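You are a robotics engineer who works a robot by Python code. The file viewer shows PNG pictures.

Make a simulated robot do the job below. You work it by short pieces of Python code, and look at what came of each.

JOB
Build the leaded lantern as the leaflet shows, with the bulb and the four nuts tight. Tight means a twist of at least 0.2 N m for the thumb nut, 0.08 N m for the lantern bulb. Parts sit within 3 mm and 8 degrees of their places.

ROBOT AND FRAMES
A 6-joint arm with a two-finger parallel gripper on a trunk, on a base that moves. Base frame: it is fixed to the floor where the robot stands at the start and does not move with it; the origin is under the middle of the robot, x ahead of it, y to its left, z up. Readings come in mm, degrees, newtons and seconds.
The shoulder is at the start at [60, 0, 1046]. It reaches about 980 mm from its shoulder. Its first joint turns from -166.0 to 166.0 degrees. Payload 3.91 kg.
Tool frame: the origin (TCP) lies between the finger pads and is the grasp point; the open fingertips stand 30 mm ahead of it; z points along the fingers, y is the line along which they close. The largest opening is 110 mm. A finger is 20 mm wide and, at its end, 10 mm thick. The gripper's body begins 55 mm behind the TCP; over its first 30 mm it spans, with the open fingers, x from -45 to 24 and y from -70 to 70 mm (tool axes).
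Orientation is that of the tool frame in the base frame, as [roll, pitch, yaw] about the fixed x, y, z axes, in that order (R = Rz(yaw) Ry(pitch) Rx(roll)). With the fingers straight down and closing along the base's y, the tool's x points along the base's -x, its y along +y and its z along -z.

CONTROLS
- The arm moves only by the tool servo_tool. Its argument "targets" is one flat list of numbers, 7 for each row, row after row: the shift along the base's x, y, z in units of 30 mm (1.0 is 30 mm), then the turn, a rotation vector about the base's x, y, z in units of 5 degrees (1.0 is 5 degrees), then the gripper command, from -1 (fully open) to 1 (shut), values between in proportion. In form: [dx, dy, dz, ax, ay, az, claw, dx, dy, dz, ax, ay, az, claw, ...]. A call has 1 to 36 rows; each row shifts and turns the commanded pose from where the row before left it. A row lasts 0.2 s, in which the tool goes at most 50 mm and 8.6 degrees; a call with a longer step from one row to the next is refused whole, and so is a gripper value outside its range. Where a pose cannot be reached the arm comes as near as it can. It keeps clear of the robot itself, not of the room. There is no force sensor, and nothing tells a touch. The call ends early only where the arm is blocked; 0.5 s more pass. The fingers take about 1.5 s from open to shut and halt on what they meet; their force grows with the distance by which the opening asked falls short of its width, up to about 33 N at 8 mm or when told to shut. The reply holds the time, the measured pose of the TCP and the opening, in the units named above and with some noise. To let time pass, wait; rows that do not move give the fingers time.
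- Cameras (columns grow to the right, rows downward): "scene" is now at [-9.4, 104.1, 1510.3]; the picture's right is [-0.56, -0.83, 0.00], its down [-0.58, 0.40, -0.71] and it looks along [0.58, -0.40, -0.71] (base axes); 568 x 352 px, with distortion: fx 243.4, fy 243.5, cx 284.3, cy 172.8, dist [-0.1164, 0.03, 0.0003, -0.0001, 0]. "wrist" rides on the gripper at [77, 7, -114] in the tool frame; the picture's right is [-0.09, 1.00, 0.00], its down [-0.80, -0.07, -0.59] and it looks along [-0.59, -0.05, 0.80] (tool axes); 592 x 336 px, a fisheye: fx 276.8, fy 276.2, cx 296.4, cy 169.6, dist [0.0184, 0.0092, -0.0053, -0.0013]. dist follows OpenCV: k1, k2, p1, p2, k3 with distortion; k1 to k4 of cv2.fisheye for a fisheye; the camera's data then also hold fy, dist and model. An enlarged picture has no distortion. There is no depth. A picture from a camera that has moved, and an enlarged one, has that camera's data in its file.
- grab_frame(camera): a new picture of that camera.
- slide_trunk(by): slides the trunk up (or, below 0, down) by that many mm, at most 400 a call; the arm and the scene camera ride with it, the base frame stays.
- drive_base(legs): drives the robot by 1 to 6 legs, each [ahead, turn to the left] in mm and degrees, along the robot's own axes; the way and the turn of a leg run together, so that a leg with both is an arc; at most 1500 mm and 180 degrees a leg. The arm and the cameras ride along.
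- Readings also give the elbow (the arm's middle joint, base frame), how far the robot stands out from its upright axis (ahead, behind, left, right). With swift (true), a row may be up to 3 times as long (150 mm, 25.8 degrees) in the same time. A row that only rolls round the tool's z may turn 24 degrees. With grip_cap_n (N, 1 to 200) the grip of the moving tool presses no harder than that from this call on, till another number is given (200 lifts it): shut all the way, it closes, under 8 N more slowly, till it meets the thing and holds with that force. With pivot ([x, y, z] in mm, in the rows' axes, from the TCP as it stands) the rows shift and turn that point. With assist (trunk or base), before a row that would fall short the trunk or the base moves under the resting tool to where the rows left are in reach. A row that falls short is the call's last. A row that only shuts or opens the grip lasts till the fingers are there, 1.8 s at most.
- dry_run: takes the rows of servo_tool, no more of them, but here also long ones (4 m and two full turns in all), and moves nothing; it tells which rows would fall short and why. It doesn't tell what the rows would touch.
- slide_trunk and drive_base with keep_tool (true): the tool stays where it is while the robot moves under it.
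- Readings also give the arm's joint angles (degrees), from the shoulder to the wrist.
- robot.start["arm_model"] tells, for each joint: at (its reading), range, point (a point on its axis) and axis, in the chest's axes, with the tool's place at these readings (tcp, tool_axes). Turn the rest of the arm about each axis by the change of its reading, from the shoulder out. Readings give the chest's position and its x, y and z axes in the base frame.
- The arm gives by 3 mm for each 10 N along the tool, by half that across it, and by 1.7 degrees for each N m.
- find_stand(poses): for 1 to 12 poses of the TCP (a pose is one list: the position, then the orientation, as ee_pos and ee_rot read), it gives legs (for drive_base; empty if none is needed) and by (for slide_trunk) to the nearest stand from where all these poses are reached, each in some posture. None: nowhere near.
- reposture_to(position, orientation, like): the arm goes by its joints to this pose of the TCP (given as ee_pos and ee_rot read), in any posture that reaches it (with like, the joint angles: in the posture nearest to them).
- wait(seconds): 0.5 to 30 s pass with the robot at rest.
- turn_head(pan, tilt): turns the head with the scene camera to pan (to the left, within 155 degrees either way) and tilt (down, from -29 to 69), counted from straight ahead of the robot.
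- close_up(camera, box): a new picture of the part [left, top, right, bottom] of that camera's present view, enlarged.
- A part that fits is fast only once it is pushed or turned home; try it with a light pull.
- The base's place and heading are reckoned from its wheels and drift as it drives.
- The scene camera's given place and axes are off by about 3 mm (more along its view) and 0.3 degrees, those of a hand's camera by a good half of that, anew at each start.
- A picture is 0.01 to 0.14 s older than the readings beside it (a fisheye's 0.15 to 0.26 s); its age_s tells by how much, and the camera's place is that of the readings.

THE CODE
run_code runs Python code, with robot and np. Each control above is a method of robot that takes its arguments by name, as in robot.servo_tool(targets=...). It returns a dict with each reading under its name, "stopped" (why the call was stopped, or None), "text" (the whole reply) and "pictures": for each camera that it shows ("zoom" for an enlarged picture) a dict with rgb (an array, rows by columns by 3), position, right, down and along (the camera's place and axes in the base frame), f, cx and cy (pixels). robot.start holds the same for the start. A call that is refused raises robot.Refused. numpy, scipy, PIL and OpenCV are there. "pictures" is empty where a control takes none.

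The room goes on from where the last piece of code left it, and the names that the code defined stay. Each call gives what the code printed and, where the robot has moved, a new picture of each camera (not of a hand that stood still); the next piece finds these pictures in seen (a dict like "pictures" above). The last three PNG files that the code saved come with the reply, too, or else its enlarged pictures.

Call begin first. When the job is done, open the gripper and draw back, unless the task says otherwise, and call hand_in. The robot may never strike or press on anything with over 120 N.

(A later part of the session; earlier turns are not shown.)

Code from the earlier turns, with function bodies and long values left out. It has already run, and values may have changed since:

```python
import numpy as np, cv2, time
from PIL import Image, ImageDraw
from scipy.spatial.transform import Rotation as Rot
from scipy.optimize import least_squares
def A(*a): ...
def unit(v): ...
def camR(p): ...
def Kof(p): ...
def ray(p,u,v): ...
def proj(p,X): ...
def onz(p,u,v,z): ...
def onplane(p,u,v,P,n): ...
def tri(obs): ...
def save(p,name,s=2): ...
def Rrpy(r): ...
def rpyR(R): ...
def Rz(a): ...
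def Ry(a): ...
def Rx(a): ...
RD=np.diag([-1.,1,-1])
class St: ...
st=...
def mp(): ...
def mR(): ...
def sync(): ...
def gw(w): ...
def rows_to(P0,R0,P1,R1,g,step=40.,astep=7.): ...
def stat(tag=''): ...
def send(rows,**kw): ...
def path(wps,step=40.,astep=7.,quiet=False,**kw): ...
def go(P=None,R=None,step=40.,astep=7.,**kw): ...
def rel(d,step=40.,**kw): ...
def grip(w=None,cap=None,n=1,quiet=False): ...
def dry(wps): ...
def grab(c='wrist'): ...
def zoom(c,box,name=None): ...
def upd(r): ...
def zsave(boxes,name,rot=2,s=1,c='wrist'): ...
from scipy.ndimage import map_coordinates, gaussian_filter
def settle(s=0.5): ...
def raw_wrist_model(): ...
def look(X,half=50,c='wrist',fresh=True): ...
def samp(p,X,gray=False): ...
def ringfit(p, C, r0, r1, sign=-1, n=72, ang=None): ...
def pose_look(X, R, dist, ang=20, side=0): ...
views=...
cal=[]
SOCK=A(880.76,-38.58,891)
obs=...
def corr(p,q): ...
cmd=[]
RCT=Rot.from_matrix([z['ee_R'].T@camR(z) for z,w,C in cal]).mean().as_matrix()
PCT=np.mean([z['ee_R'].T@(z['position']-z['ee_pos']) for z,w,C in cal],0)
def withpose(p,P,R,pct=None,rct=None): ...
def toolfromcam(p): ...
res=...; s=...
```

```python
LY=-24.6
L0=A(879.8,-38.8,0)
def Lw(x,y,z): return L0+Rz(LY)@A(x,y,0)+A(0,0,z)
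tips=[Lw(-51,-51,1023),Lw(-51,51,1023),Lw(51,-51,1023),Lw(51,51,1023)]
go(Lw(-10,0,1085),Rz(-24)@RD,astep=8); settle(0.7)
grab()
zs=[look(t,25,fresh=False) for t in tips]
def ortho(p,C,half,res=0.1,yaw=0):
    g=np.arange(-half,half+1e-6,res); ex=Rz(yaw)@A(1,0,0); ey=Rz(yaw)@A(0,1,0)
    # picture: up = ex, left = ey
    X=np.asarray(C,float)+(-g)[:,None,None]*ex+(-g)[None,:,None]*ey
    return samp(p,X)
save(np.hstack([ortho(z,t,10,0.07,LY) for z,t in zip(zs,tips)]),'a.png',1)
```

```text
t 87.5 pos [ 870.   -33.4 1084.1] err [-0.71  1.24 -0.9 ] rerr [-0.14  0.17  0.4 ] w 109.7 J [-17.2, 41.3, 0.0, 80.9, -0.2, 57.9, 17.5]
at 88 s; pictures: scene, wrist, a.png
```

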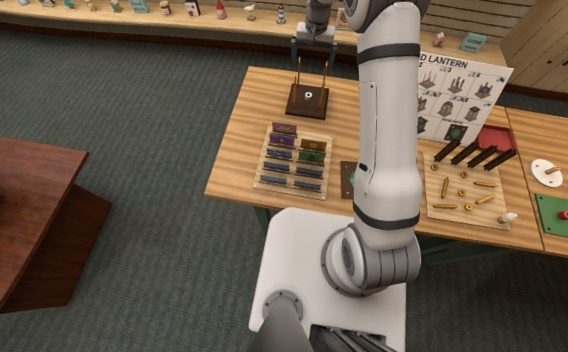

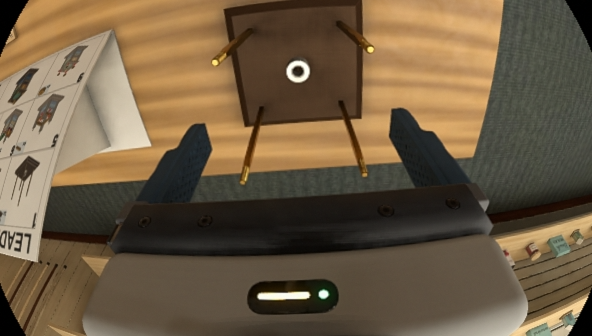

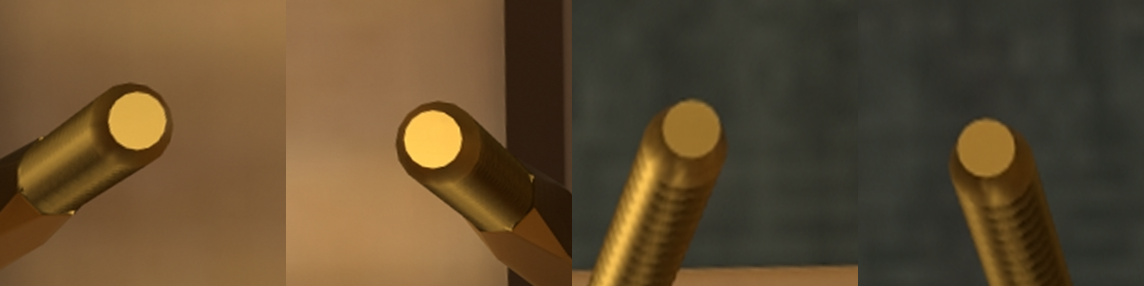

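```python
lib4=r'''
from scipy.signal import fftconvolve
def ortho(p,C,half,res=0.1,yaw=0):
    g=np.arange(-half,half+1e-6,res); ex=Rz(yaw)@A(1,0,0); ey=Rz(yaw)@A(0,1,0)
    X=np.asarray(C,float)+(-g)[:,None,None]*ex+(-g)[None,:,None]*ey
    return samp(p,X)
def disc(p,C,r,search=5,sign=-1,res=0.1):
    half=search+r+1; im=gaussian_filter(np.log(ortho(p,C,half,res).mean(-1)+20),1.0); gy,gx=np.gradient(im); m=np.hypot(gx,gy)
    k=1/(m+0.01); gx=gx*k; gy=gy*k
    n=int((r+0.5)/res); yy,xx=np.mgrid[-n:n+1,-n:n+1]*res; rr=np.hypot(xx,yy)+1e-9; w=np.exp(-0.5*((rr-r)/0.12)**2); w/=w.sum()
    sc=sign*(fftconvolve(gx,(w*xx/rr)[::-1,::-1],'same')+fftconvolve(gy,(w*yy/rr)[::-1,::-1],'same'))
    i,j=np.unravel_index(sc.argmax(),sc.shape); C1=np.asarray(C,float)+A(half-i*res,half-j*res,0)
    C2,rad,e=ringfit(p,C1,r-0.45,r+0.45,sign)
    return C2,rad,e,sc.max()
def withpose(p,P,R,pct=None,rct=None):
    pct=PCT if pct is None else pct; rct=RCT if rct is None else rct
    o=dict(p); o['position']=P+R@pct; o['right'],o['down'],o['along']=(R@rct).T; return o
def toolfromcam(p):
    R=camR(p)@RCT.T; return p['position']-R@PCT,R
'''
exec(lib4); open('/workdir/lib4.py','w').write(lib4)
for z,t in zip(zs,tips): print(disc(z,t,2.04))
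cal2=[]
def calview(P,R):
    go(P,R,astep=8,quiet=True); settle(0.6); w=grab(); o={'w':w,'P':st.P.copy(),'R':st.R.copy(),'J':st.r['joint angles'],'f':{}}
    for i,t in enumerate(tips+[A(879.8,-38.8,895)]):
        u,v=proj(w,t)
        if not(20<u<570 and 8<v<188): continue
        z=look(t,25 if i<4 else 30,fresh=False)
        if i<4:
            C,rad,e,sc=disc(z,t,2.04)
            if sc<0.45 or e>0.06: continue
        else:
            C,rad,e=ringfit(z,t,8,17); C,rad,e=ringfit(z,C,11.5,14.5)
            if e>0.08: continue
        o['f'][i]=(ray(z,*proj(z,C))@camR(z),rad*1.0,np.linalg.norm(C-z['position']),C)
    cal2.append(o); print(len(cal2),o['J'],{i:np.round(v[3][:2],1).tolist() for i,v in o['f'].items()})
for yaw in (0,45,90,135,-45,-90,-135):
    calview(Lw(0,0,1090),Rz(-24+yaw)@RD)
```

```text
(array([ 813.8,  -64.2, 1023. ]), np.float64(2.008307902489312), np.float64(0.018609139142844344), np.float64(0.896138743727786))
(array([ 854.8 ,   28.46, 1023.  ]), np.float64(2.0100021698438146), np.float64(0.01906825441882032), np.float64(0.9213320554494839))
(array([ 906.54, -105.31, 1023.  ]), np.float64(2.0116448131857236), np.float64(0.01934906809155401), np.float64(0.8837442984444113))
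(array([ 947.54,  -12.55, 1023.  ]), np.float64(2.0093788444039333), np.float64(0.019601186656104885), np.float64(0.8917004778592938))
1 [-16.8, 42.3, 0.0, 78.1, -0.2, 59.8, 17.4] {0: [814.8, -65.0], 1: [855.9, 27.7], 2: [907.6, -106.2], 3: [948.7, -13.4], 4: [880.8, -38.9]}
2 [-16.9, 42.4, 0.0, 77.9, -0.2, 59.7, -27.3] {1: [853.7, 29.5], 2: [905.3, -104.1], 3: [946.4, -11.5], 4: [878.8, -37.5]}
3 [-16.9, 42.3, 0.0, 78.2, -0.2, 59.5, -72.4] {0: [811.1, -63.3], 1: [852.1, 29.2], 2: [903.7, -104.3], 3: [944.7, -11.7], 4: [877.5, -38.3]}
4 [-16.9, 42.3, 0.0, 78.3, -0.2, 59.4, -117.5] {0: [812.0, -63.7], 3: [944.7, -12.5], 4: [878.7, -38.9]}
5 [-16.9, 42.4, 0.0, 78.2, -0.2, 59.4, -172.4] {2: [904.6, -106.1], 3: [945.3, -14.3], 4: [879.7, -39.9]}
6 [-16.9, 42.4, 0.0, 78.1, -0.1, 59.6, -127.8] {3: [944.0, -12.2], 4: [877.5, -38.9]}
7 [-16.8, 42.5, 0.0, 77.8, 0.1, 60.1, -82.9] {0: [812.2, -64.8], 1: [853.0, 27.5], 2: [904.6, -105.6], 3: [945.4, -13.2], 4: [878.6, -39.9]}
at 103 s; pictures: scene, wrist, 223_zoom.png, 224_zoom.png, 225_zoom.png
```

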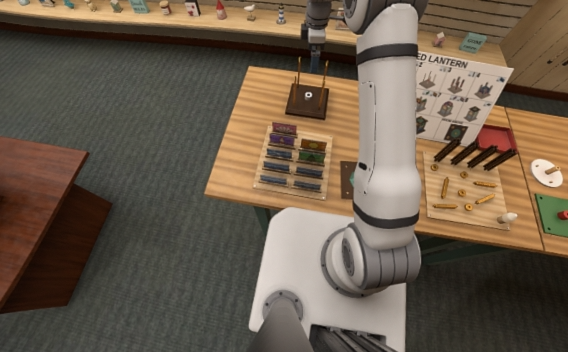

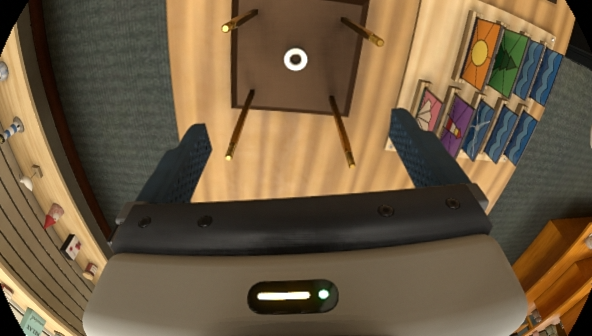

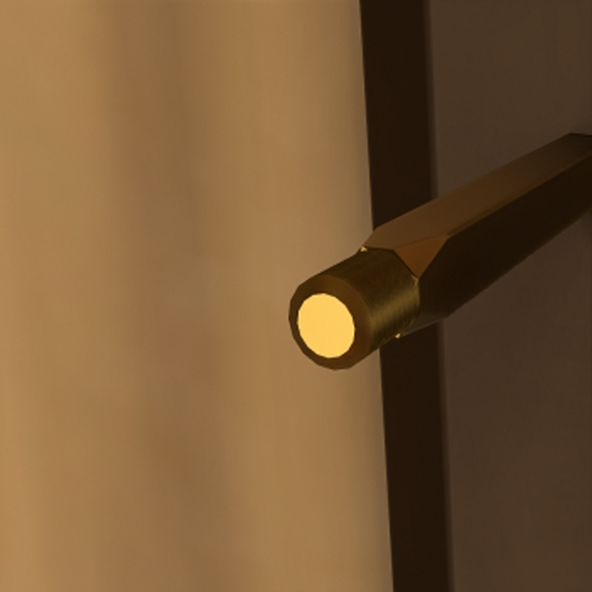

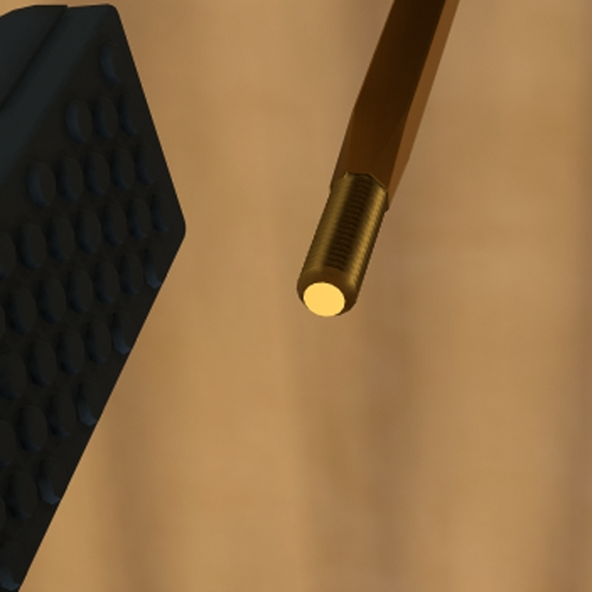

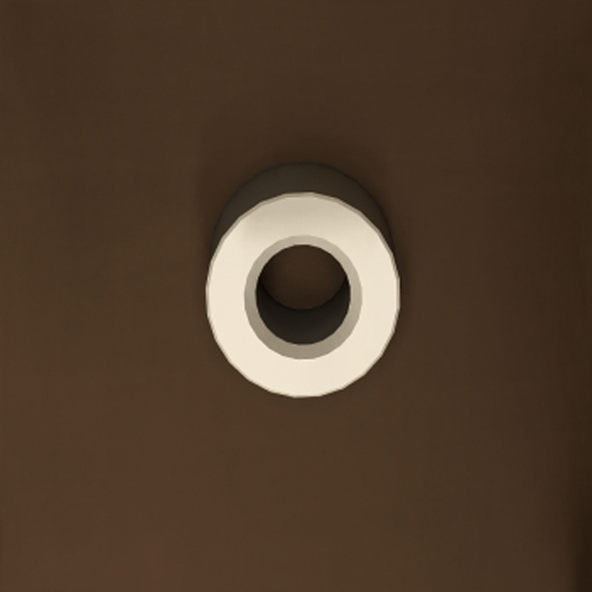

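```python
lib5=r'''
def yaw_of(R): 
    x=-R[:,0]; return np.degrees(np.arctan2(x[1],x[0]))
def j7_for(P,R):
    # rough J7 for a downward tool
    ch=np.array(st.r['chest position']); ax=np.array(st.r['chest axes']); sh=ch+60*ax[0]; d=np.asarray(P)-R[:,2]*205-sh
    return (np.degrees(np.arctan2(d[1],d[0]))-yaw_of(R)+180)%360-180
def rows_pose(P0,R0,P1,R1,g,step,astep):
    y0,y1=yaw_of(R0),yaw_of(R1); dy=(y1-y0+180)%360-180
    if abs(dy)<30 : return rows_to(P0,R0,P1,R1,g,step,astep)
    j0,j1=j7_for(P0,R0),j7_for(P1,R1)
    want=-(j1-j0); dy=dy+360*round((want-dy)/360)
    T0=Rz(-y0)@R0; T1=Rz(-y1)@R1; rv=Rot.from_matrix(T1@T0.T).as_rotvec()
    n=int(max(np.ceil(np.linalg.norm(P1-P0)/step),np.ceil((abs(dy)+np.degrees(np.linalg.norm(rv)))/astep))); rows=[]; Rp=R0
    for i in range(1,n+1):
        Rn=Rz(y0+dy*i/n)@Rot.from_rotvec(rv*i/n).as_matrix()@T0
        rows.append(list((P1-P0)/n/30)+list(Rot.from_matrix(Rn@Rp.T).as_rotvec(degrees=True)/5)+[g]); Rp=Rn
    return rows
class Short(Exception): pass
def send(rows,**kw):
    for i in range(0,len(rows),36):
        r=upd(robot.servo_tool(targets=[float(x) for row in rows[i:i+36] for x in row],**kw))
        extra=[l for l in r['text'].split('\n') if not l.startswith(('time','ee_','gripper_w','joint an','elbow','trunk tr','robot x','stands','chest','head'))]
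        if r['stopped'] or extra:
            print('NOTE',r['stopped'],extra)
            if r['stopped'] or any('short' in l for l in extra): sync(); stat(); raise Short()
    return True
def path(wps,step=40.,astep=8.,quiet=False,**kw):
    rows=[]; P,R=st.P,st.R
    for w in wps:
        P1=P if w[0] is None else np.asarray(w[0],float); R1=R if len(w)<2 or w[1] is None else w[1]
        rows+=rows_pose(P,R,P1,R1,st.g,w[2] if len(w)>2 else step,astep); P,R=P1,R1
    st.P,st.R=P,R
    ok=send(rows,**kw)
    if np.linalg.norm(mp()-st.P)>7 or Rot.from_matrix(mR()@st.R.T).magnitude()>np.radians(2.5):
        stat('BIG ERROR'); raise Short()
    if not quiet: stat()
    return ok
def go(P=None,R=None,step=40.,astep=8.,**kw): return path([(P,R)],step,astep,**kw)
def nopic(): Image.new('RGB',(8,8)).save('none.png')
'''
exec(lib5); open('/workdir/lib5.py','w').write(lib5)
for o in cal2[4:]: o['P']=None
sync(); print(j7_for(st.P,st.R),st.r['joint angles'])
for yaw in (0,-45,-90,-135,170):
    calview(Lw(0,0,1090),Rz(-24+yaw)@RD)
nopic()
```

```text
-82.8866225245321 [-16.8, 42.5, 0.0, 77.8, 0.1, 60.1, -82.9]
NOTE None ["joints allow a turn about the tool's z of: [150.0, -190.0]"]
8 [-16.8, 42.5, 0.0, 78.0, 0.1, 59.8, 17.3] {0: [812.6, -64.6], 1: [853.6, 27.9], 2: [905.2, -105.6], 3: [946.1, -13.0], 4: [878.4, -38.4]}
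NOTE None ["joints allow a turn about the tool's z of: [110.0, -230.0]"]
9 [-16.7, 42.5, 0.0, 78.0, 0.3, 59.7, 62.3] {0: [814.4, -65.9], 3: [948.2, -14.3], 4: [881.0, -39.0]}
NOTE None ["joints allow a turn about the tool's z of: [60.0, -280.0]"]
10 [-16.7, 42.5, 0.0, 78.3, 0.0, 59.2, 107.3] {1: [853.9, 25.5], 3: [946.3, -15.4], 4: [880.1, -40.5]}
NOTE None ["joints allow a turn about the tool's z of: [20.0, -320.0]"]
11 [-16.7, 42.4, 0.0, 78.2, 0.1, 59.5, 152.3] {2: [904.3, -106.8], 4: [879.6, -40.0]}
NOTE None ["joints allow a turn about the tool's z of: [300.0, -40.0]"]
NOTE None ["joints allow a turn about the tool's z of: [320.0, -20.0]"]
12 [-16.8, 42.3, 0.0, 78.4, -0.1, 59.1, -152.5] {2: [903.0, -106.9], 3: [943.7, -15.0], 4: [878.1, -41.0]}
at 122 s; pictures: scene, wrist, none.png
```

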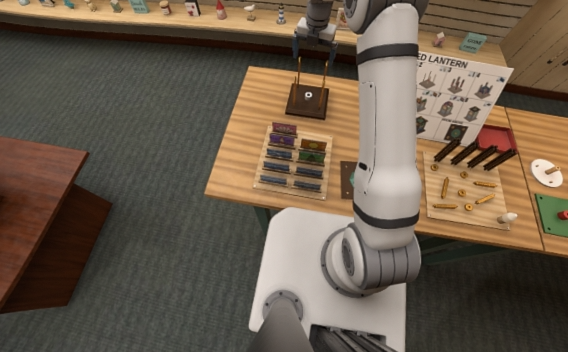

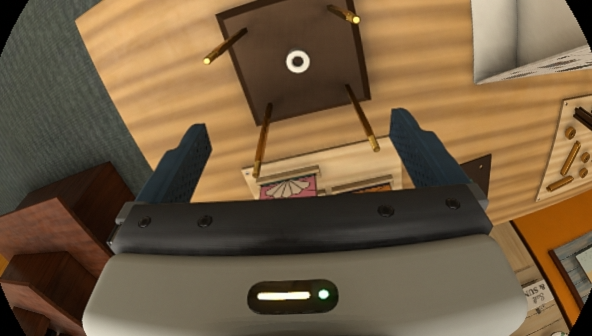

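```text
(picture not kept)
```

```python
lib5b=r'''
def send(rows,**kw):
    for i in range(0,len(rows),36):
        r=upd(robot.servo_tool(targets=[float(x) for row in rows[i:i+36] for x in row],**kw))
        extra=[l for l in r['text'].split('\n') if not l.startswith(('time','ee_','gripper_w','joint an','elbow','trunk tr','robot x','stands','chest','head','joints allow'))]
        if r['stopped'] or extra:
            print('NOTE',r['stopped'],extra)
            if r['stopped'] or any('short' in l for l in extra): sync(); stat(); raise Short()
    return True
'''
exec(lib5b); open('/workdir/lib5.py','a').write(lib5b)
MID=Lw(0,0,990)
for yaw,tx,ty in [(90,0,-20),(90,0,20),(90,20,0),(0,0,-25),(0,0,20),(0,20,0),(0,-20,0),(-90,0,-20),(-90,0,20),(-90,-20,0)]:
    R=Rz(-24+yaw)@Rx(tx)@Ry(ty)@RD; dist=230; P=pose_look(MID,R,dist,20,0)
    while min((P+R@A(0,s*65,30))[2] for s in (-1,1))<1055: dist+=5; P=pose_look(MID,R,dist,20,0)
    rows=rows_pose(st.P,st.R,P,R,st.g,300,60); t=robot.dry_run(targets=[float(x) for row in rows for x in row])['text']
    if 'every row' not in t: print('skip',yaw,tx,ty); continue
    go(st.P+A(0,0,15),quiet=True); go(P+A(0,0,15),R,quiet=True)
    calview(P,R)
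nopic()
```

```text
13 [-7.1, 41.5, 0.0, 83.0, 24.2, 55.0, -96.3] {1: [854.0, 31.7], 2: [905.7, -102.4], 3: [947.0, -9.3], 4: [879.1, -37.3]}
14 [-24.9, 50.2, 0.0, 66.1, -18.8, 73.5, -57.4] {0: [811.3, -64.9], 1: [852.3, 27.8], 2: [903.9, -106.0], 3: [945.0, -13.3], 4: [878.3, -39.1]}
15 [-13.3, 64.2, 0.0, 35.3, 4.6, 100.0, -76.3] {3: [943.7, -11.1], 4: [877.5, -38.3]}
16 [-20.6, 28.7, 0.0, 107.9, -23.6, 21.7, 41.6] {4: [880.7, -37.7]}
17 [-13.9, 60.7, 0.0, 45.4, 4.9, 93.2, 13.8] {0: [813.0, -64.1], 1: [853.8, 27.9], 2: [905.0, -105.0], 3: [945.8, -12.9], 4: [879.6, -38.9]}
18 [-6.2, 37.4, 0.0, 87.0, 24.2, 55.6, -7.2] {0: [815.9, -63.2], 1: [856.8, 29.3], 2: [908.3, -104.1], 3: [949.1, -11.7], 4: [881.0, -37.9]}
19 [-25.8, 46.9, 0.0, 69.3, -18.6, 73.7, 33.2] {1: [854.0, 26.7], 2: [905.2, -106.0], 3: [945.9, -14.0], 4: [879.2, -38.6]}
20 [-25.8, 48.4, 0.0, 69.7, -18.7, 71.9, 123.8] {4: [879.4, -39.1]}
21 [-7.7, 39.6, 0.0, 86.4, 24.7, 53.6, 83.5] {0: [814.6, -66.4], 1: [855.4, 25.9], 2: [907.0, -107.2], 3: [947.7, -14.9], 4: [881.1, -40.6]}
22 [-15.0, 61.3, 0.0, 41.1, 5.4, 96.9, 105.3] {1: [853.3, 26.4], 3: [945.4, -14.4], 4: [880.1, -39.7]}
at 161 s; pictures: scene, wrist, none.png
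```

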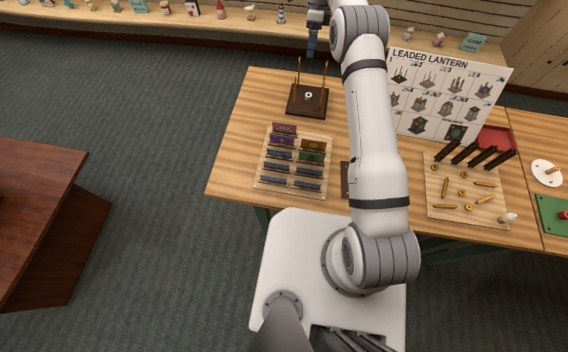

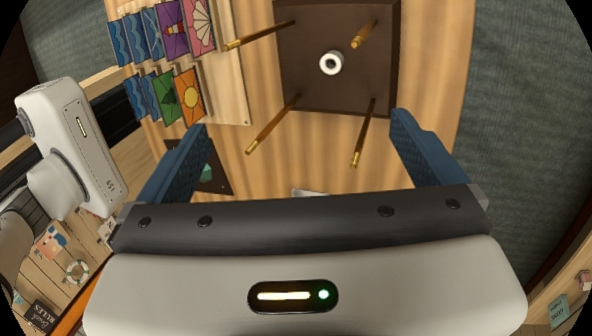

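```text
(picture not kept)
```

```python
RCT0=Rot.from_matrix([o['w']['ee_R'].T@camR(o['w']) for o in cal2]+[z['ee_R'].T@camR(z) for z,w,C in cal]).mean().as_matrix()
PCT0=np.mean([o['w']['ee_R'].T@(o['w']['position']-o['w']['ee_pos']) for o in cal2]+[z['ee_R'].T@(z['position']-z['ee_pos']) for z,w,C in cal],0)
PCT,RCT=PCT0,RCT0; print(PCT0)
V=[]
for o in cal2:
    w=o['w']; Pc,Rc=toolfromcam(w); V.append(dict(m=[(Pc,Rc),(w['ee_pos'],w['ee_R'])],cmd=(o['P'],o['R']),f={i:v[0] for i,v in o['f'].items()}))
for (z,w,C),c in zip(cal,cmd):
    Pc,Rc=toolfromcam(w); V.append(dict(m=[(Pc,Rc),(w['ee_pos'],w['ee_R'])],cmd=c,f={4:ray(z,*proj(z,C))@camR(z)}))
def feats(x):
    # x: cx,cy,yaw,half,ztip,zsock
    c=A(x[0],x[1],0); R=Rz(x[2]); return [c+R@A(a*x[3],b*x[3],0)+A(0,0,x[4]) for a,b in [(-1,-1),(-1,1),(1,-1),(1,1)]]+[c+A(0,0,x[5])]
def resBA(x,ret=False):
    F=feats(x[:6]); pct=PCT0+x[6:9]; rct=Rot.from_rotvec(x[9:12],degrees=True).as_matrix()@RCT0; out=[x[6:9]/2,x[9:12]/0.2]; im=[]; pr=[]
    for k,v in enumerate(V):
        q=x[12+6*k:18+6*k]; P=v['m'][0][0]+q[:3]; R=Rot.from_rotvec(q[3:],degrees=True).as_matrix()@v['m'][0][1]
        for Pm,Rm in v['m']:
            e=np.r_[(Pm-P),Rot.from_matrix(Rm@R.T).as_rotvec(degrees=True)]; out.append(e/np.r_[[0.7]*3,[0.08]*3]); pr.append(e)
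        if v['cmd'][0] is not None: pr2=np.r_[P-v['cmd'][0],Rot.from_matrix(R@v['cmd'][1].T).as_rotvec(degrees=True)]; v['dc']=pr2
        for i,d in v['f'].items():
            c=(F[i]-P-R@pct)@(R@rct); e=(c[:2]/c[2]-d[:2]/d[2])*1600; out.append(e/0.5); im.append(e)
    if ret: return np.array(im),np.array(pr)
    return np.concatenate(out)
x0=np.r_[879.8,-38.8,-23.9,50.7,1023,895,np.zeros(6+6*len(V))]
s=least_squares(resBA,x0,loss='soft_l1',f_scale=2); im,pr=resBA(s.x,True)
cov=np.linalg.inv(s.jac.T@s.jac)
print(s.x[:12].round(3).tolist()); print(np.sqrt(np.diag(cov))[:12]); print('im',im.std(0),'cam',pr[0::2].std(0),'ee',pr[1::2].std(0))
for v in V:
    if 'dc' in v: print(len(v['f']),v['dc'])
```

```text
[  76.87    6.83 -114.73]
[879.38, -38.821, -23.693, 50.061, 1026.316, 895.865, 0.285, -1.476, -1.683, -0.022, 0.0, -0.193]
[0.1  0.1  0.07 0.16 0.49 0.56 0.31 0.15 0.85 0.02 0.02 0.07]
im [0.08 0.11] cam [0.6  0.61 0.51 0.06 0.04 0.03] ee [0.59 0.57 0.47 0.05 0.05 0.06]
5 [-0.52  0.75 -0.23 -0.16  0.21  0.29]
4 [ 0.44  0.64 -0.52 -0.21  0.07  0.03]
5 [-0.07  0.8  -0.83 -0.18  0.03  0.1 ]
3 [-0.47  1.12 -1.18 -0.19  0.02  0.24]
5 [-0.17  0.9  -1.45  0.11  0.24  0.17]
3 [ 0.05  0.99 -2.02  0.25  0.2   0.07]
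3 [-0.18  0.29 -3.08 -0.03  0.02  0.22]
2 [-0.67  0.23 -2.5   0.08  0.09  0.16]
3 [-0.02  0.53 -1.96 -0.13 -0.18  0.11]
4 [ 0.98 -0.25 -3.43 -0.24 -0.07  0.21]
5 [ 0.15  0.3  -2.71 -0.07 -0.03  0.06]
2 [-0.14  0.97 -2.18 -0.12  0.04  0.39]
1 [ 0.77  1.78 -3.08  0.26  0.23  0.11]
5 [ 0.61  0.84 -3.61 -0.   -0.13  0.2 ]
5 [-0.21  2.14 -2.43 -0.04 -0.01  0.36]
4 [-0.03  2.62 -3.61  0.03 -0.07  0.16]
1 [-0.08  2.37 -2.17  0.03 -0.04  0.07]
5 [ 0.44  2.02 -3.24 -0.09  0.02  0.27]
3 [ 0.14  1.05 -2.9   0.13  0.02  0.07]
1 [-0.44  1.08  0.47 -0.06  0.01  0.13]
1 [-2.02  1.36 -1.01  0.01 -0.07  0.22]
1 [-0.78 -0.55 -0.22  0.12  0.07  0.2 ]
1 [-0.01  0.61  0.21 -0.03 -0.04  0.03]
1 [-2.12 -0.78  0.52  0.12  0.09  0.04]
1 [-0.46  0.71  0.82 -0.07 -0.11  0.16]
1 [-1.87  1.36  0.73 -0.17 -0.14  0.06]
1 [-0.79 -0.05  1.1   0.05  0.09  0.26]
1 [-0.21  2.17  0.46  0.02  0.06  0.05]
1 [-1.47  0.68  0.4   0.27 -0.19  0.39]
1 [-1.46  1.37 -1.72  0.18 -0.29  0.1 ]
1 [-0.51  0.38 -0.49 -0.06 -0.07  0.35]
at 161 s; pictures: none, as the robot has not moved
```

```python
s=least_squares(lambda x:np.r_[resBA(x),(x[3]-50)/0.005],s.x,loss='soft_l1',f_scale=2)
cov=np.linalg.inv(s.jac.T@s.jac)
print(s.x[:12].round(3).tolist()); print(np.sqrt(np.diag(cov))[:12])
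PCT1=PCT0+s.x[6:9]; RCT1=Rot.from_rotvec(s.x[9:12],degrees=True).as_matrix()@RCT0
LX=s.x[:6].copy()
go(Lw(-60,0,1120),Rz(-24)@RD); print(st.r['chest position'])
grip(20); settle(1); w=grab()
def intool(p): return withpose(p,A(0,0,0),np.eye(3),PCT1,RCT1)
def draw(p,segs=(),pts=(),s=2,col=(0,255,0),im=None):
    if im is None: im=Image.fromarray(np.asarray(p['rgb']).astype(np.uint8)); im=im.resize((int(im.width*s),int(im.height*s)),Image.LANCZOS)
    d=ImageDraw.Draw(im)
    for sg in segs:
        uv=(proj(p,np.asarray(sg,float))+0.5)*s-0.5; d.line([tuple(x) for x in uv],fill=col,width=1)
    for X in pts:
        u,v=(proj(p,X)+0.5)*s-0.5; d.line([u-5,v,u+5,v],fill=(255,0,0)); d.line([u,v-5,u,v+5],fill=(255,0,0))
    return im
z=zoom('wrist',[240,80,360,200]); zt=intool(z); W=st.r['gripper_width']; print(W)
segs=[[A(10,sg*W/2,-30),A(10,sg*W/2,30),A(-10,sg*W/2,30),A(-10,sg*W/2,-30)] for sg in (-1,1)]+[[A(10,sg*W/2,30),A(10,sg*(W/2+10),30),A(10,sg*(W/2+10),0)] for sg in (-1,1)]
draw(zt,segs,[A(0,0,0),A(0,0,30)],1.7).save('a.png'); ZF20=zt
```

```text
[879.378, -38.818, -23.692, 50.0, 1026.266, 895.963, 0.179, -1.479, -1.418, -0.022, 0.0, -0.193]
[0.1  0.1  0.07 0.   0.47 0.49 0.13 0.15 0.48 0.02 0.02 0.07]
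 t 164.2 pos [ 825.4  -11.7 1116.1] err [ 0.15  2.12 -3.9 ] rerr [-0.04 -0.09 -0.  ] w 109.7 J [-18.7, 32.9, 0.0, 90.6, -0.1, 56.4, 19.5]  
[193.8, 57.2, 1179.2]
grip t 165.7 pos [ 825.7  -12.5 1117. ] err [ 0.45  1.32 -3.  ] rerr [-0.04 -0.09 -0.  ] w 19.8 J [-18.7, 33.0, 0.0, 90.5, -0.1, 56.5, 19.5]  
19.8
at 167 s; pictures: scene, wrist, a.png
```

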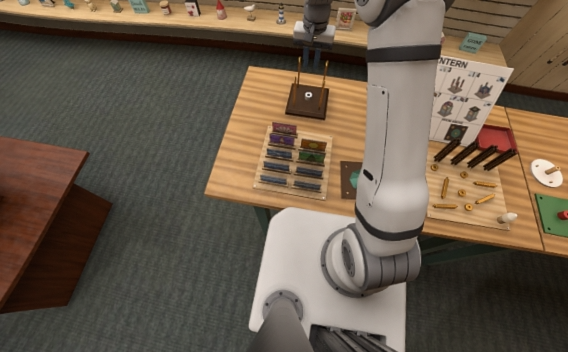

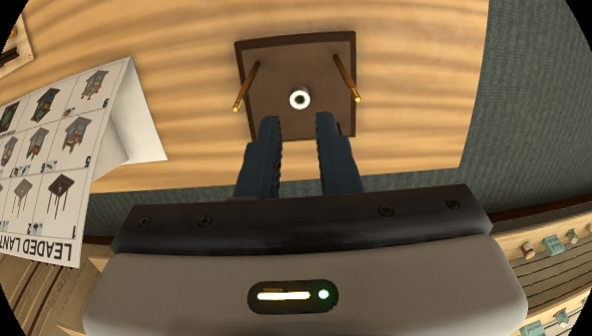

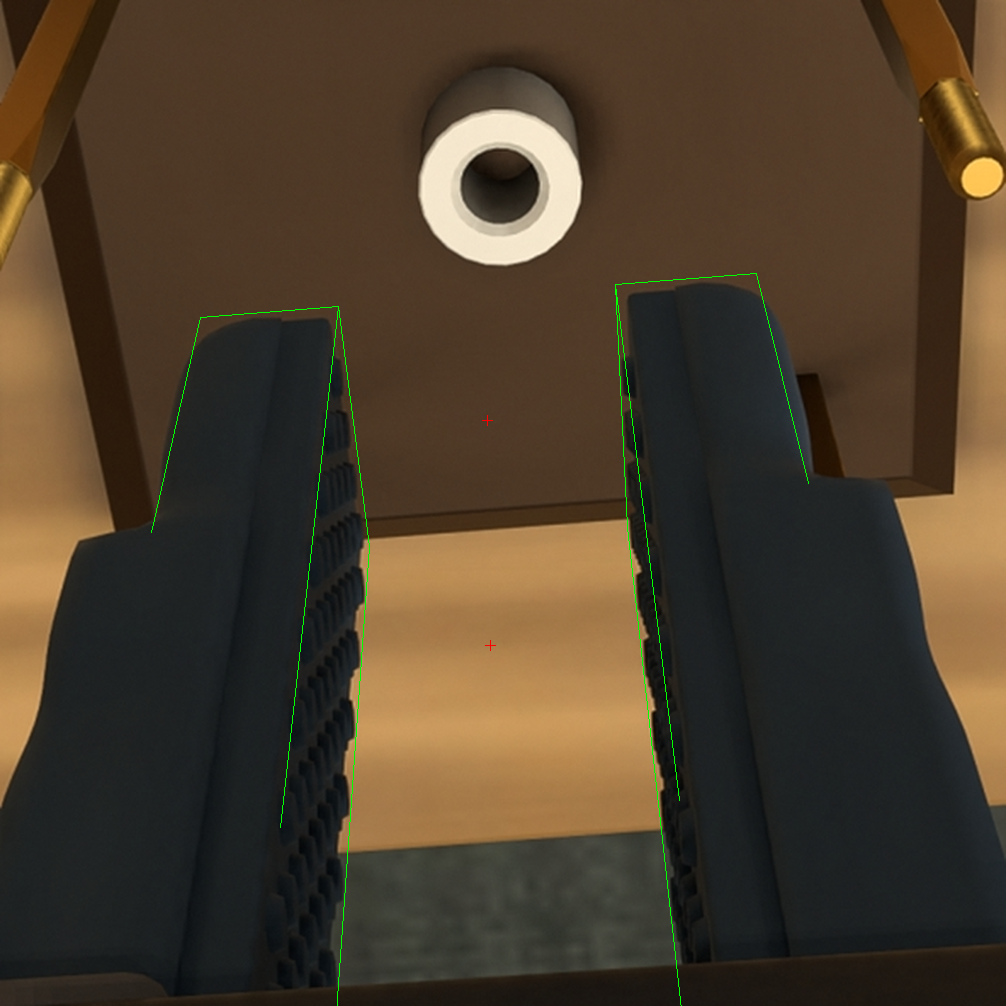

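```python
lib6=r'''
def fused(p):
    Pc,Rc=toolfromcam(p); return (Pc+p['ee_pos'])/2, Rot.from_matrix([Rc,p['ee_R']]).mean().as_matrix()
def setpose(p,P,R):
    o=withpose(p,P,R,PCT1,RCT1); o['TP']=np.array(P,float); o['TR']=R; return o
def fix(p): return setpose(p,*fused(p))
def intool(p): return setpose(p,A(0,0,0),np.eye(3))
def shot(s=0.5,trust=0.6):
    settle(s); w=fix(grab()); st.w=w
    if trust:
        st.P=st.P+(w['TP']-st.P)*trust
        st.R=Rot.from_rotvec(Rot.from_matrix(w['TR']@st.R.T).as_rotvec()*trust).as_matrix()@st.R
    return w
def zat(X,half=50,w=None):
    w=w or st.w; u,v=proj(w,X); H,W=w['rgb'].shape[:2]
    u=np.clip(u,half,W-half); v=np.clip(v,half,H-half)
    return setpose(zoom('wrist',[u-half,v-half,u+half,v+half]),w['TP'],w['TR'])
def draw(p,segs=(),pts=(),s=2,col=(0,255,0),im=None,gain=1.0):
    if im is None:
        a=np.asarray(p['rgb'],float)
        if gain!=1: a=255*(a/255)**(1/gain)
        im=Image.fromarray(np.clip(a,0,255).astype(np.uint8)); im=im.resize((int(im.width*s),int(im.height*s)),Image.LANCZOS)
    d=ImageDraw.Draw(im)
    for sg in segs:
        uv=(proj(p,np.asarray(sg,float))+0.5)*s-0.5; d.line([tuple(x) for x in uv],fill=col,width=1)
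    for X in pts:
        u,v=(proj(p,X)+0.5)*s-0.5; d.line([u-5,v,u+5,v],fill=(255,0,0)); d.line([u,v-5,u,v+5],fill=(255,0,0))
    return im
def plane_img(p,C,ex,ey,hx,hy,res=0.15,grid=10,gain=1.0):
    # picture: right = ex, up = ey, centre C, with ticks
    gx=np.arange(-hx,hx+1e-6,res); gy=np.arange(-hy,hy+1e-6,res)
    X=np.asarray(C,float)+gx[None,:,None]*ex+(-gy)[:,None,None]*ey
    a=samp(p,X); a=255*(a/255)**(1/gain); im=Image.fromarray(np.clip(a,0,255).astype(np.uint8)); d=ImageDraw.Draw(im,'RGBA')
    if grid:
        for t in np.arange(-(hx//grid)*grid,hx+1e-6,grid):
            u=(t+hx)/res; d.line([u,0,u,im.height],fill=(0,255,255,110 if t==0 else 45)); d.text((u+2,0),'%g'%t,fill=(0,255,255))
        for t in np.arange(-(hy//grid)*grid,hy+1e-6,grid):
            v=(hy-t)/res; d.line([0,v,im.width,v],fill=(0,255,255,110 if t==0 else 45)); d.text((0,v),'%g'%t,fill=(0,255,255))
    return im
def side_img(p,C,hx,hy,**k):
    d=np.asarray(C)-p['position']; d[2]=0; d=unit(d); return plane_img(p,C,np.cross(d,A(0,0,1)),A(0,0,1),hx,hy,**k)
def top_img(p,C,hx,hy,yaw=0,**k):
    return plane_img(p,C,Rz(yaw)@A(0,-1,0),Rz(yaw)@A(1,0,0),hx,hy,**k)
def cat(ims,name):
    H=max(i.height for i in ims); o=Image.new('RGB',(sum(i.width for i in ims),H)); x=0
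    for i in ims: o.paste(i,(x,0)); x+=i.width
    o.save(name)
def pose_look(X,R,dist,ang=20,side=0):
    d=unit(A(-np.sin(np.radians(ang)),np.sin(np.radians(side)),np.cos(np.radians(ang))))
    return X-R@(PCT1+d*dist)
def reach(P,R):
    rows=rows_pose(st.P,st.R,np.asarray(P,float),R,st.g,300,60); t=robot.dry_run(targets=[float(x) for row in rows for x in row])['text']
    if 'every row' not in t: print(t[:200])
    return 'every row' in t
'''
exec(lib6); open('/workdir/lib6.py','w').write(lib6)
LY=-23.69; L0=A(879.38,-38.82,0); ZT=1026.27; ZS=895.96
w=shot(trust=1)
grip(110)
BULB=A(237,-558,890)
R=Rz(-80)@Ry(-30)@RD; P=pose_look(BULB,R,260,20); print(P)
path([(A(600,-200,1180),Rz(-40)@RD),(P+A(0,0,120),R),(P,R)])
wb1=shot(); zb1=zat(BULB,55); cat([draw(zb1,pts=[BULB],s=1)],'a.png')
```

```text
grip t 168.8 pos [ 825.7  -12.5 1116.7] err [ 0.34 -0.4  -0.46] rerr [ 0.1   0.11 -0.01] w 110.0 J [-18.7, 33.1, 0.0, 90.4, -0.1, 56.5, 19.5]  
[ 218.81 -485.69  995.06]
 t 174.3 pos [ 219.2 -486.8  994.2] err [ 0.39 -1.11 -0.86] rerr [ 0.13 -0.15 -0.  ] w 110.0 J [73.1, 32.1, 0.0, 125.0, 125.1, 10.0, -139.7]
at 175 s; pictures: scene, wrist, a.png
```

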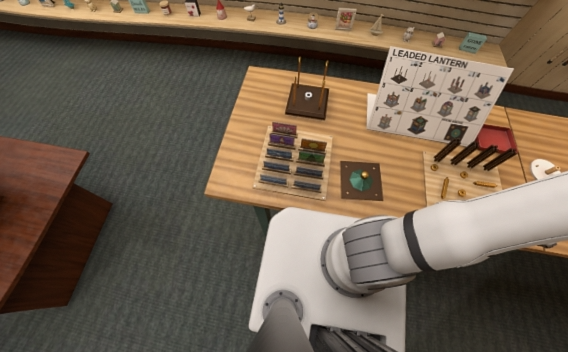

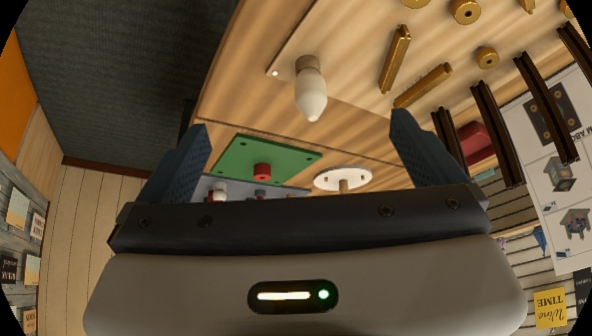

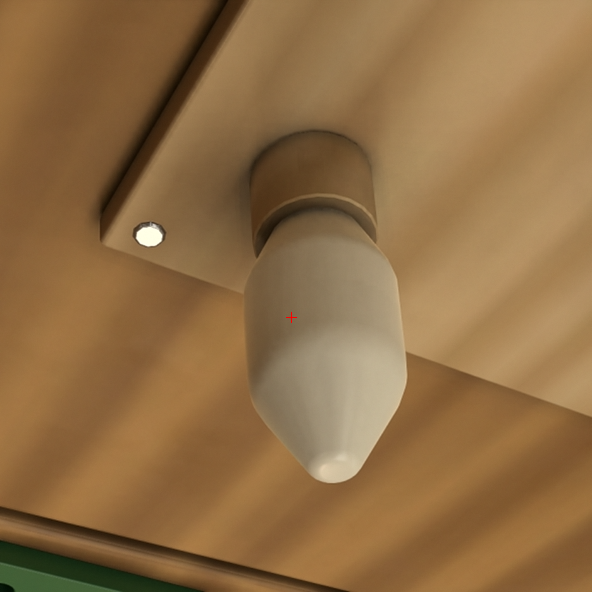

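```python
R1=Rz(-80)@RD
path([(st.P+A(0,0,110),None),(A(240,-540,1100),R1)],step=25,astep=5)
P=pose_look(BULB+A(0,0,20),R1,220,22); print(P); go(P,R1)
wb2=shot(); zb2=zat(BULB+A(0,0,20),55)
R2=Rz(-170)@RD; P=pose_look(BULB+A(0,0,20),R2,220,22); go(P,R2)
wb3=shot(); zb3=zat(BULB+A(0,0,20),55)
cat([draw(zb2,s=1),draw(zb3,s=1)],'a.png')
```

```text
t 177.5 pos [ 240.6 -540.1 1100. ] err [ 0.6 -0.1  0. ] rerr [ 0.16  0.23 -0.1 ] w 110.0 J [67.5, 33.6, 0.0, 92.4, -0.3, 54.1, -10.6]  
[ 230.8  -553.65  997.83]
 t 178.5 pos [ 230.3 -552.9  996.7] err [-0.5   0.75 -1.13] rerr [0.06 0.21 0.  ] w 110.0 J [68.4, 43.7, 0.0, 92.4, -0.3, 44.0, -11.5]  
 t 181.7 pos [ 241.8 -552.8  997.4] err [ 0.45 -1.   -0.43] rerr [ 0.   0.  -0.1] w 110.0 J [67.5, 43.6, 0.0, 92.6, 0.2, 43.9, 79.2]
at 182 s; pictures: scene, wrist, a.png
```

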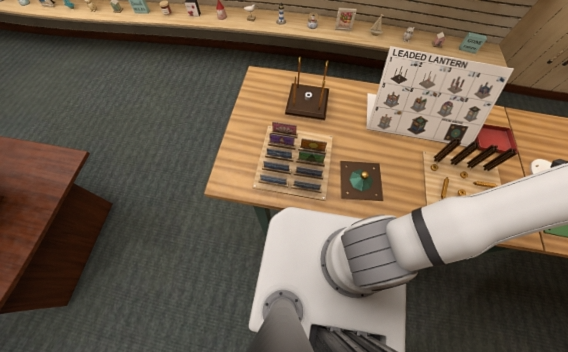

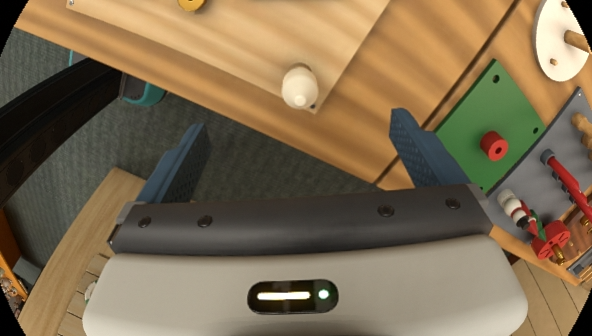

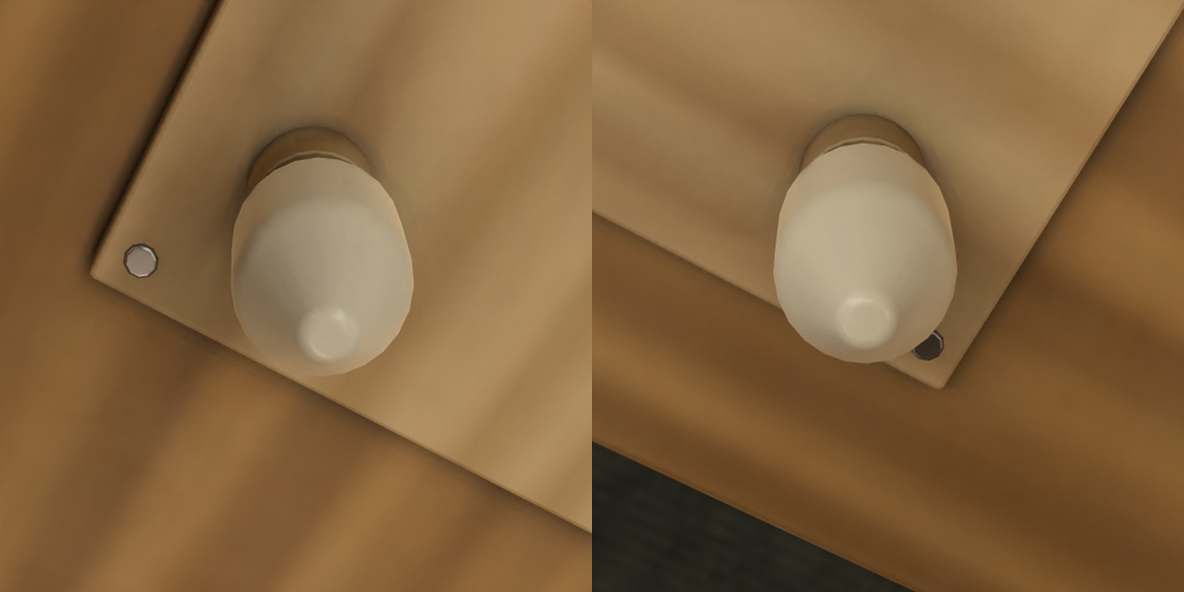

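```python
T,e=tri([(zb1,334,467),(zb2,328,335),(zb3,866-592,319)]); print(T,e)
print(tri([(zb1,149,235),(zb2,141,261),(zb3,928-592,346)]))
print(tri([(zb1,103,245),(zb2,93,276),(zb3,941-592,387)]))
def circ(C,r,n=36,R=np.eye(3)): 
    t=np.linspace(0,2*np.pi,n+1); return np.asarray(C,float)+np.stack([r*np.cos(t),r*np.sin(t),0*t],1)@R.T
def bsegs(xy,prof): return [circ(A(xy[0],xy[1],z),r) for z,r in prof]
prof=[(T[2],4),(T[2]-22,14),(T[2]-42,14),(T[2]-56,8),(876,11.5),(860,11.5)]
cat([draw(z,bsegs(T,prof),s=1) for z in (zb1,zb2)],'a.png')
```

```text
[ 242.13 -554.35  925.5 ] [0.28 0.36 0.46]
(array([ 211.16, -570.48,  859.  ]), array([0.23, 0.25, 0.28]))
(array([ 202.01, -574.48,  858.2 ]), array([0.39, 0.24, 0.54]))
at 182 s; pictures: a.png
```

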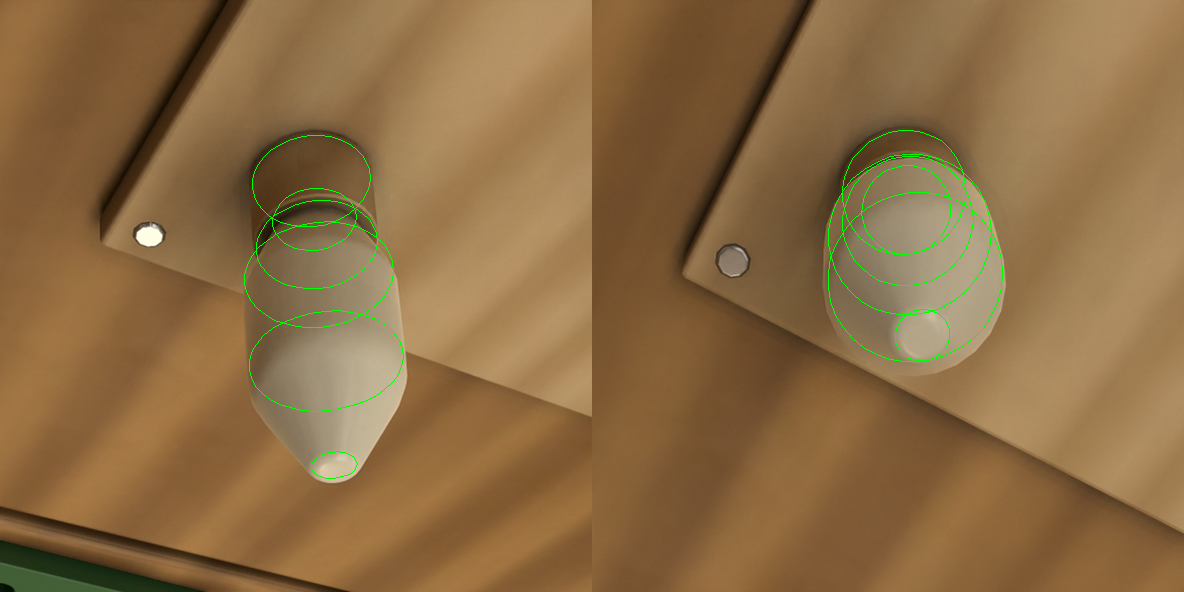

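```python
BT=T.copy()
path([(A(241,-553,1150),Rz(-90)@RD),(A(620,-200,1250),Rz(-40)@RD),(A(640,130,1400),Rz(-24)@RD)])
grip(29); r=upd(robot.turn_head(pan=20,tilt=25))
G=[]
def gview(yaw):
    go(None,Rz(yaw)@RD,quiet=True); w=shot(); s_=grab('scene'); u,v=proj(s_,st.P+A(0,0,65)); z=zoom('scene',[u-60,v-60,u+60,v+60]); z['TP'],z['TR']=w['TP'],w['TR']; G.append(z); return z
def tw(z,pts): return z['TP']+np.asarray(pts,float)@z['TR'].T
def box(x0,x1,y0,y1,z): return [(x0,y0,z),(x1,y0,z),(x1,y1,z),(x0,y1,z),(x0,y0,z)]
d=st.P-grab('scene')['position']; az=np.degrees(np.arctan2(d[1],d[0])); print(az,d)
ims=[]
for y in (0,90,170):
    z=gview(az+y); ims.append(draw(z,[tw(z,box(-45,24,-70,70,-55)),tw(z,box(-45,24,-70,70,-85))],[z['TP']],s=1))
cat(ims,'a.png')
```

```text
t 189.7 pos [ 639.1  127.9 1398.8] err [-0.9 -2.1 -1.2] rerr [-0.4  -0.15 -0.1 ] w 110.0 J [-36.9, -1.1, 0.0, 93.2, -0.4, 87.7, 37.7]  
grip t 191.0 pos [ 640.1  126.7 1399.8] err [ 0.1 -3.3 -0.2] rerr [ 0.04  0.09 -0.1 ] w 29.5 J [-36.7, -0.9, 0.0, 93.0, 0.0, 88.0, 37.4]  
-13.951377292947374 [ 365.5  -90.8 -273.8]
at 200 s; pictures: scene, wrist, a.png
```

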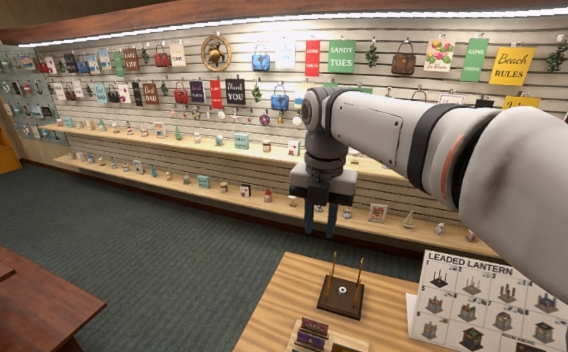

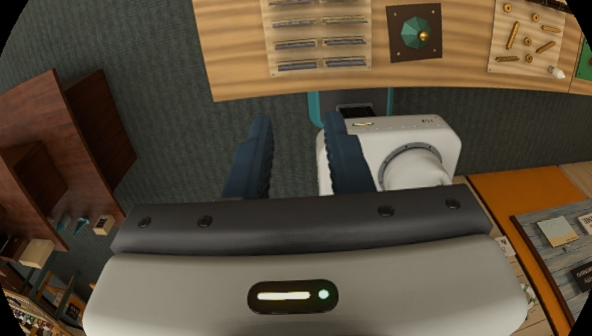

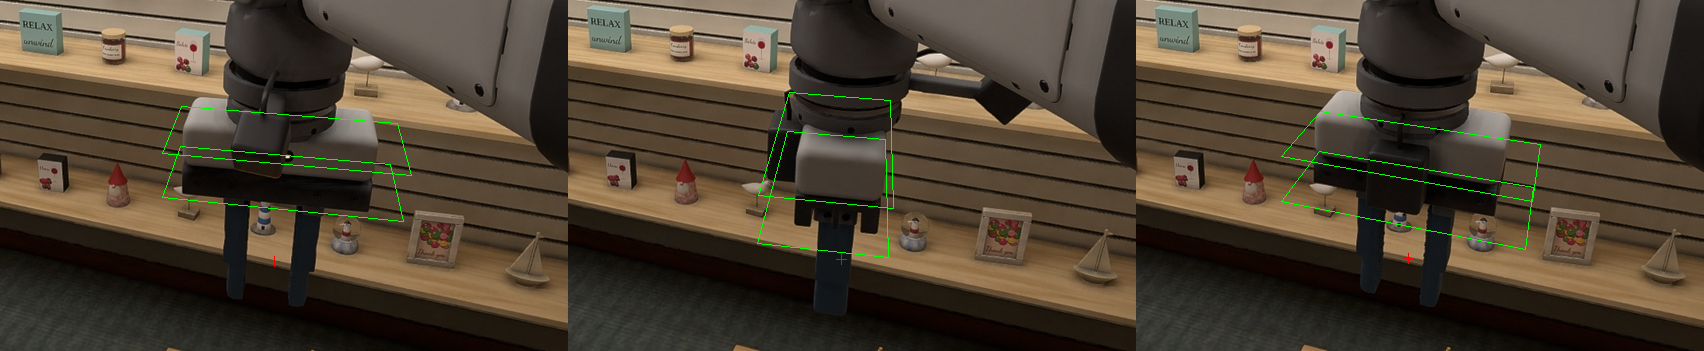

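```python
wt=intool(st.w)
for uv in [(131,203),(109,245),(467,185),(493,228),(90,256),(487,236)]:
    print(uv,onplane(wt,*uv,A(24,0,0),A(1,0,0)))
go(None,Rz(az+135)@RD); 
grip(45); w=shot(); s_=grab('scene'); u,v=proj(s_,st.P+A(0,0,55)); z=zoom('scene',[u-60,v-40,u+60,v+40]); z['TP'],z['TR']=w['TP'],w['TR']
draw(z,[],[z['TP']],s=2,gain=1.6).save('a.png')
```

```text
(131, 203) [ 24.   -55.14 -56.69]
(109, 245) [ 24.   -54.42 -75.12]
(467, 185) [ 24.    54.   -58.34]
(493, 228) [ 24.    53.51 -76.5 ]
(90, 256) [ 24.   -59.81 -79.79]
(487, 236) [ 24.    50.21 -78.73]
 t 201.5 pos [ 640.4  128.9 1398.8] err [-0.29 -0.33 -0.72] rerr [-0.09 -0.05 -0.15] w 29.5 J [-37.0, -0.8, 0.0, 92.8, -0.1, 87.9, -107.1]  
grip t 202.1 pos [ 640.2  129.  1398.3] err [-0.49 -0.23 -1.22] rerr [-0.14  0.03 -0.15] w 45.4 J [-37.1, -0.9, 0.0, 92.9, -0.1, 87.9, -107.1]
at 203 s; pictures: scene, wrist, a.png
```

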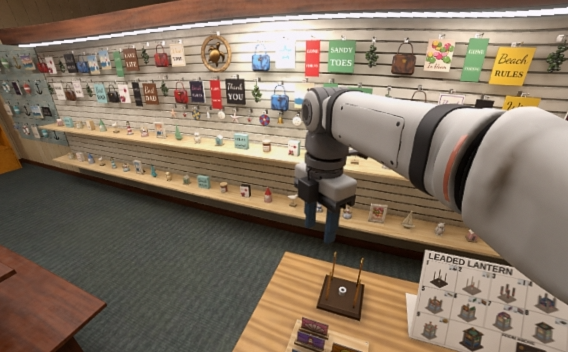

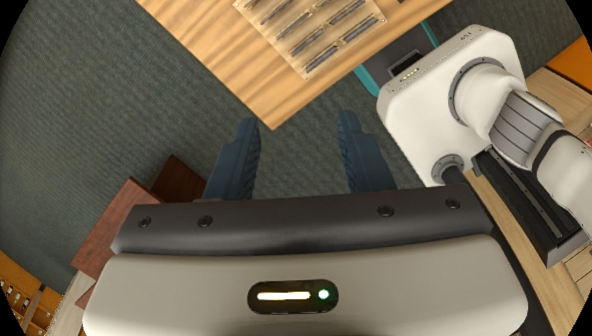

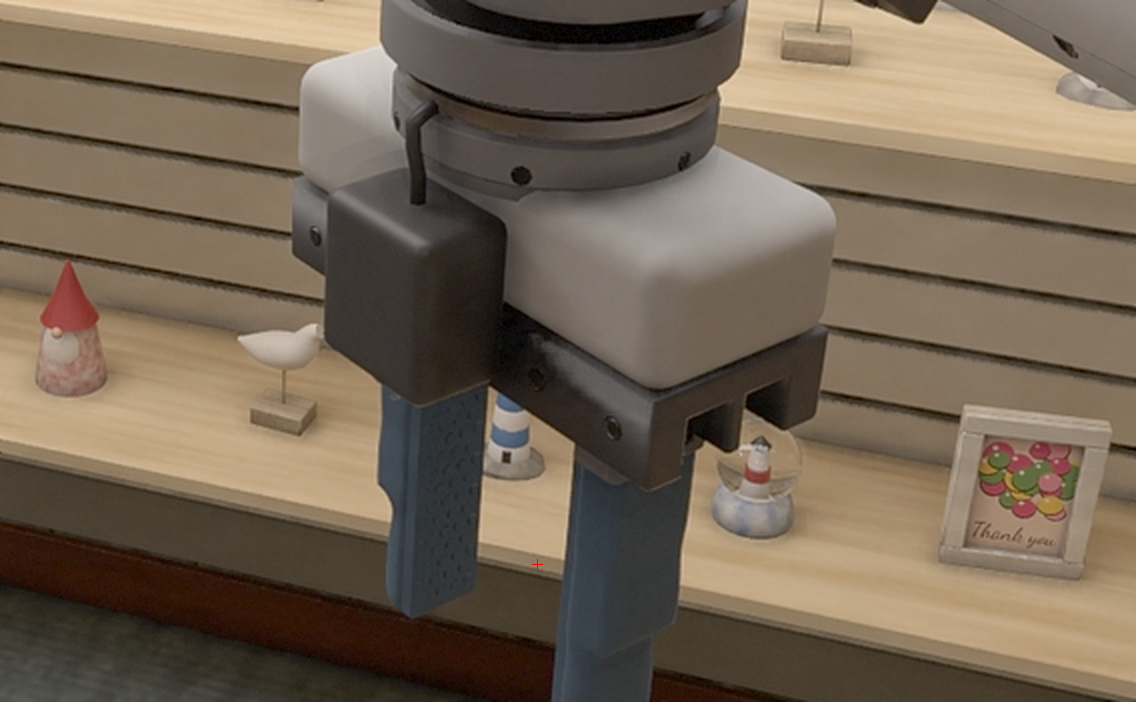

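```python
def Lw(x,y,z): return L0+Rz(LY)@A(x,y,0)+A(0,0,z)
def lsq(h,z): return [Lw(-h,-h,z),Lw(h,-h,z),Lw(h,h,z),Lw(-h,h,z),Lw(-h,-h,z)]
def rodsq(a,b,h,z): return [Lw(a+i*h,b+j*h,z) for i,j in [(-1,-1),(1,-1),(1,1),(-1,1),(-1,-1)]]
r=upd(robot.turn_head(pan=12,tilt=50))
R=Rz(LY)@Ry(-25)@RD; P=pose_look(Lw(0,0,920),R,340,20); print(P)
path([(A(700,30,1250),Rz(LY)@RD),(P,R)]); grip(110)
wl=shot(); zl=zat(Lw(-30,0,890),70)
segs=[lsq(72,876),lsq(80,864),lsq(80,852),circ(Lw(0,0,ZS),13),circ(Lw(0,0,876),13),circ(Lw(0,0,ZS),7.6),circ(Lw(0,0,ZS-1.5),6.2)]+[rodsq(a,b,3.5,876) for a in(-50,50) for b in (-50,50)]
draw(zl,segs,s=2,gain=1.5).save('a.png')
```

```text
[ 765.97    5.09 1087.71]
 t 209.2 pos [ 765.     5.2 1089.5] err [-0.97  0.11  1.79] rerr [ 0.   -0.   -0.01] w 45.4 J [-24.1, 20.6, 0.0, 120.7, -33.3, 18.6, 54.4]  
grip t 210.3 pos [ 765.3    6.1 1089. ] err [-0.67  1.01  1.29] rerr [ 0.   -0.   -0.01] w 110.1 J [-24.2, 20.7, 0.0, 120.5, -33.4, 18.7, 54.5]
at 211 s; pictures: scene, wrist, a.png
```

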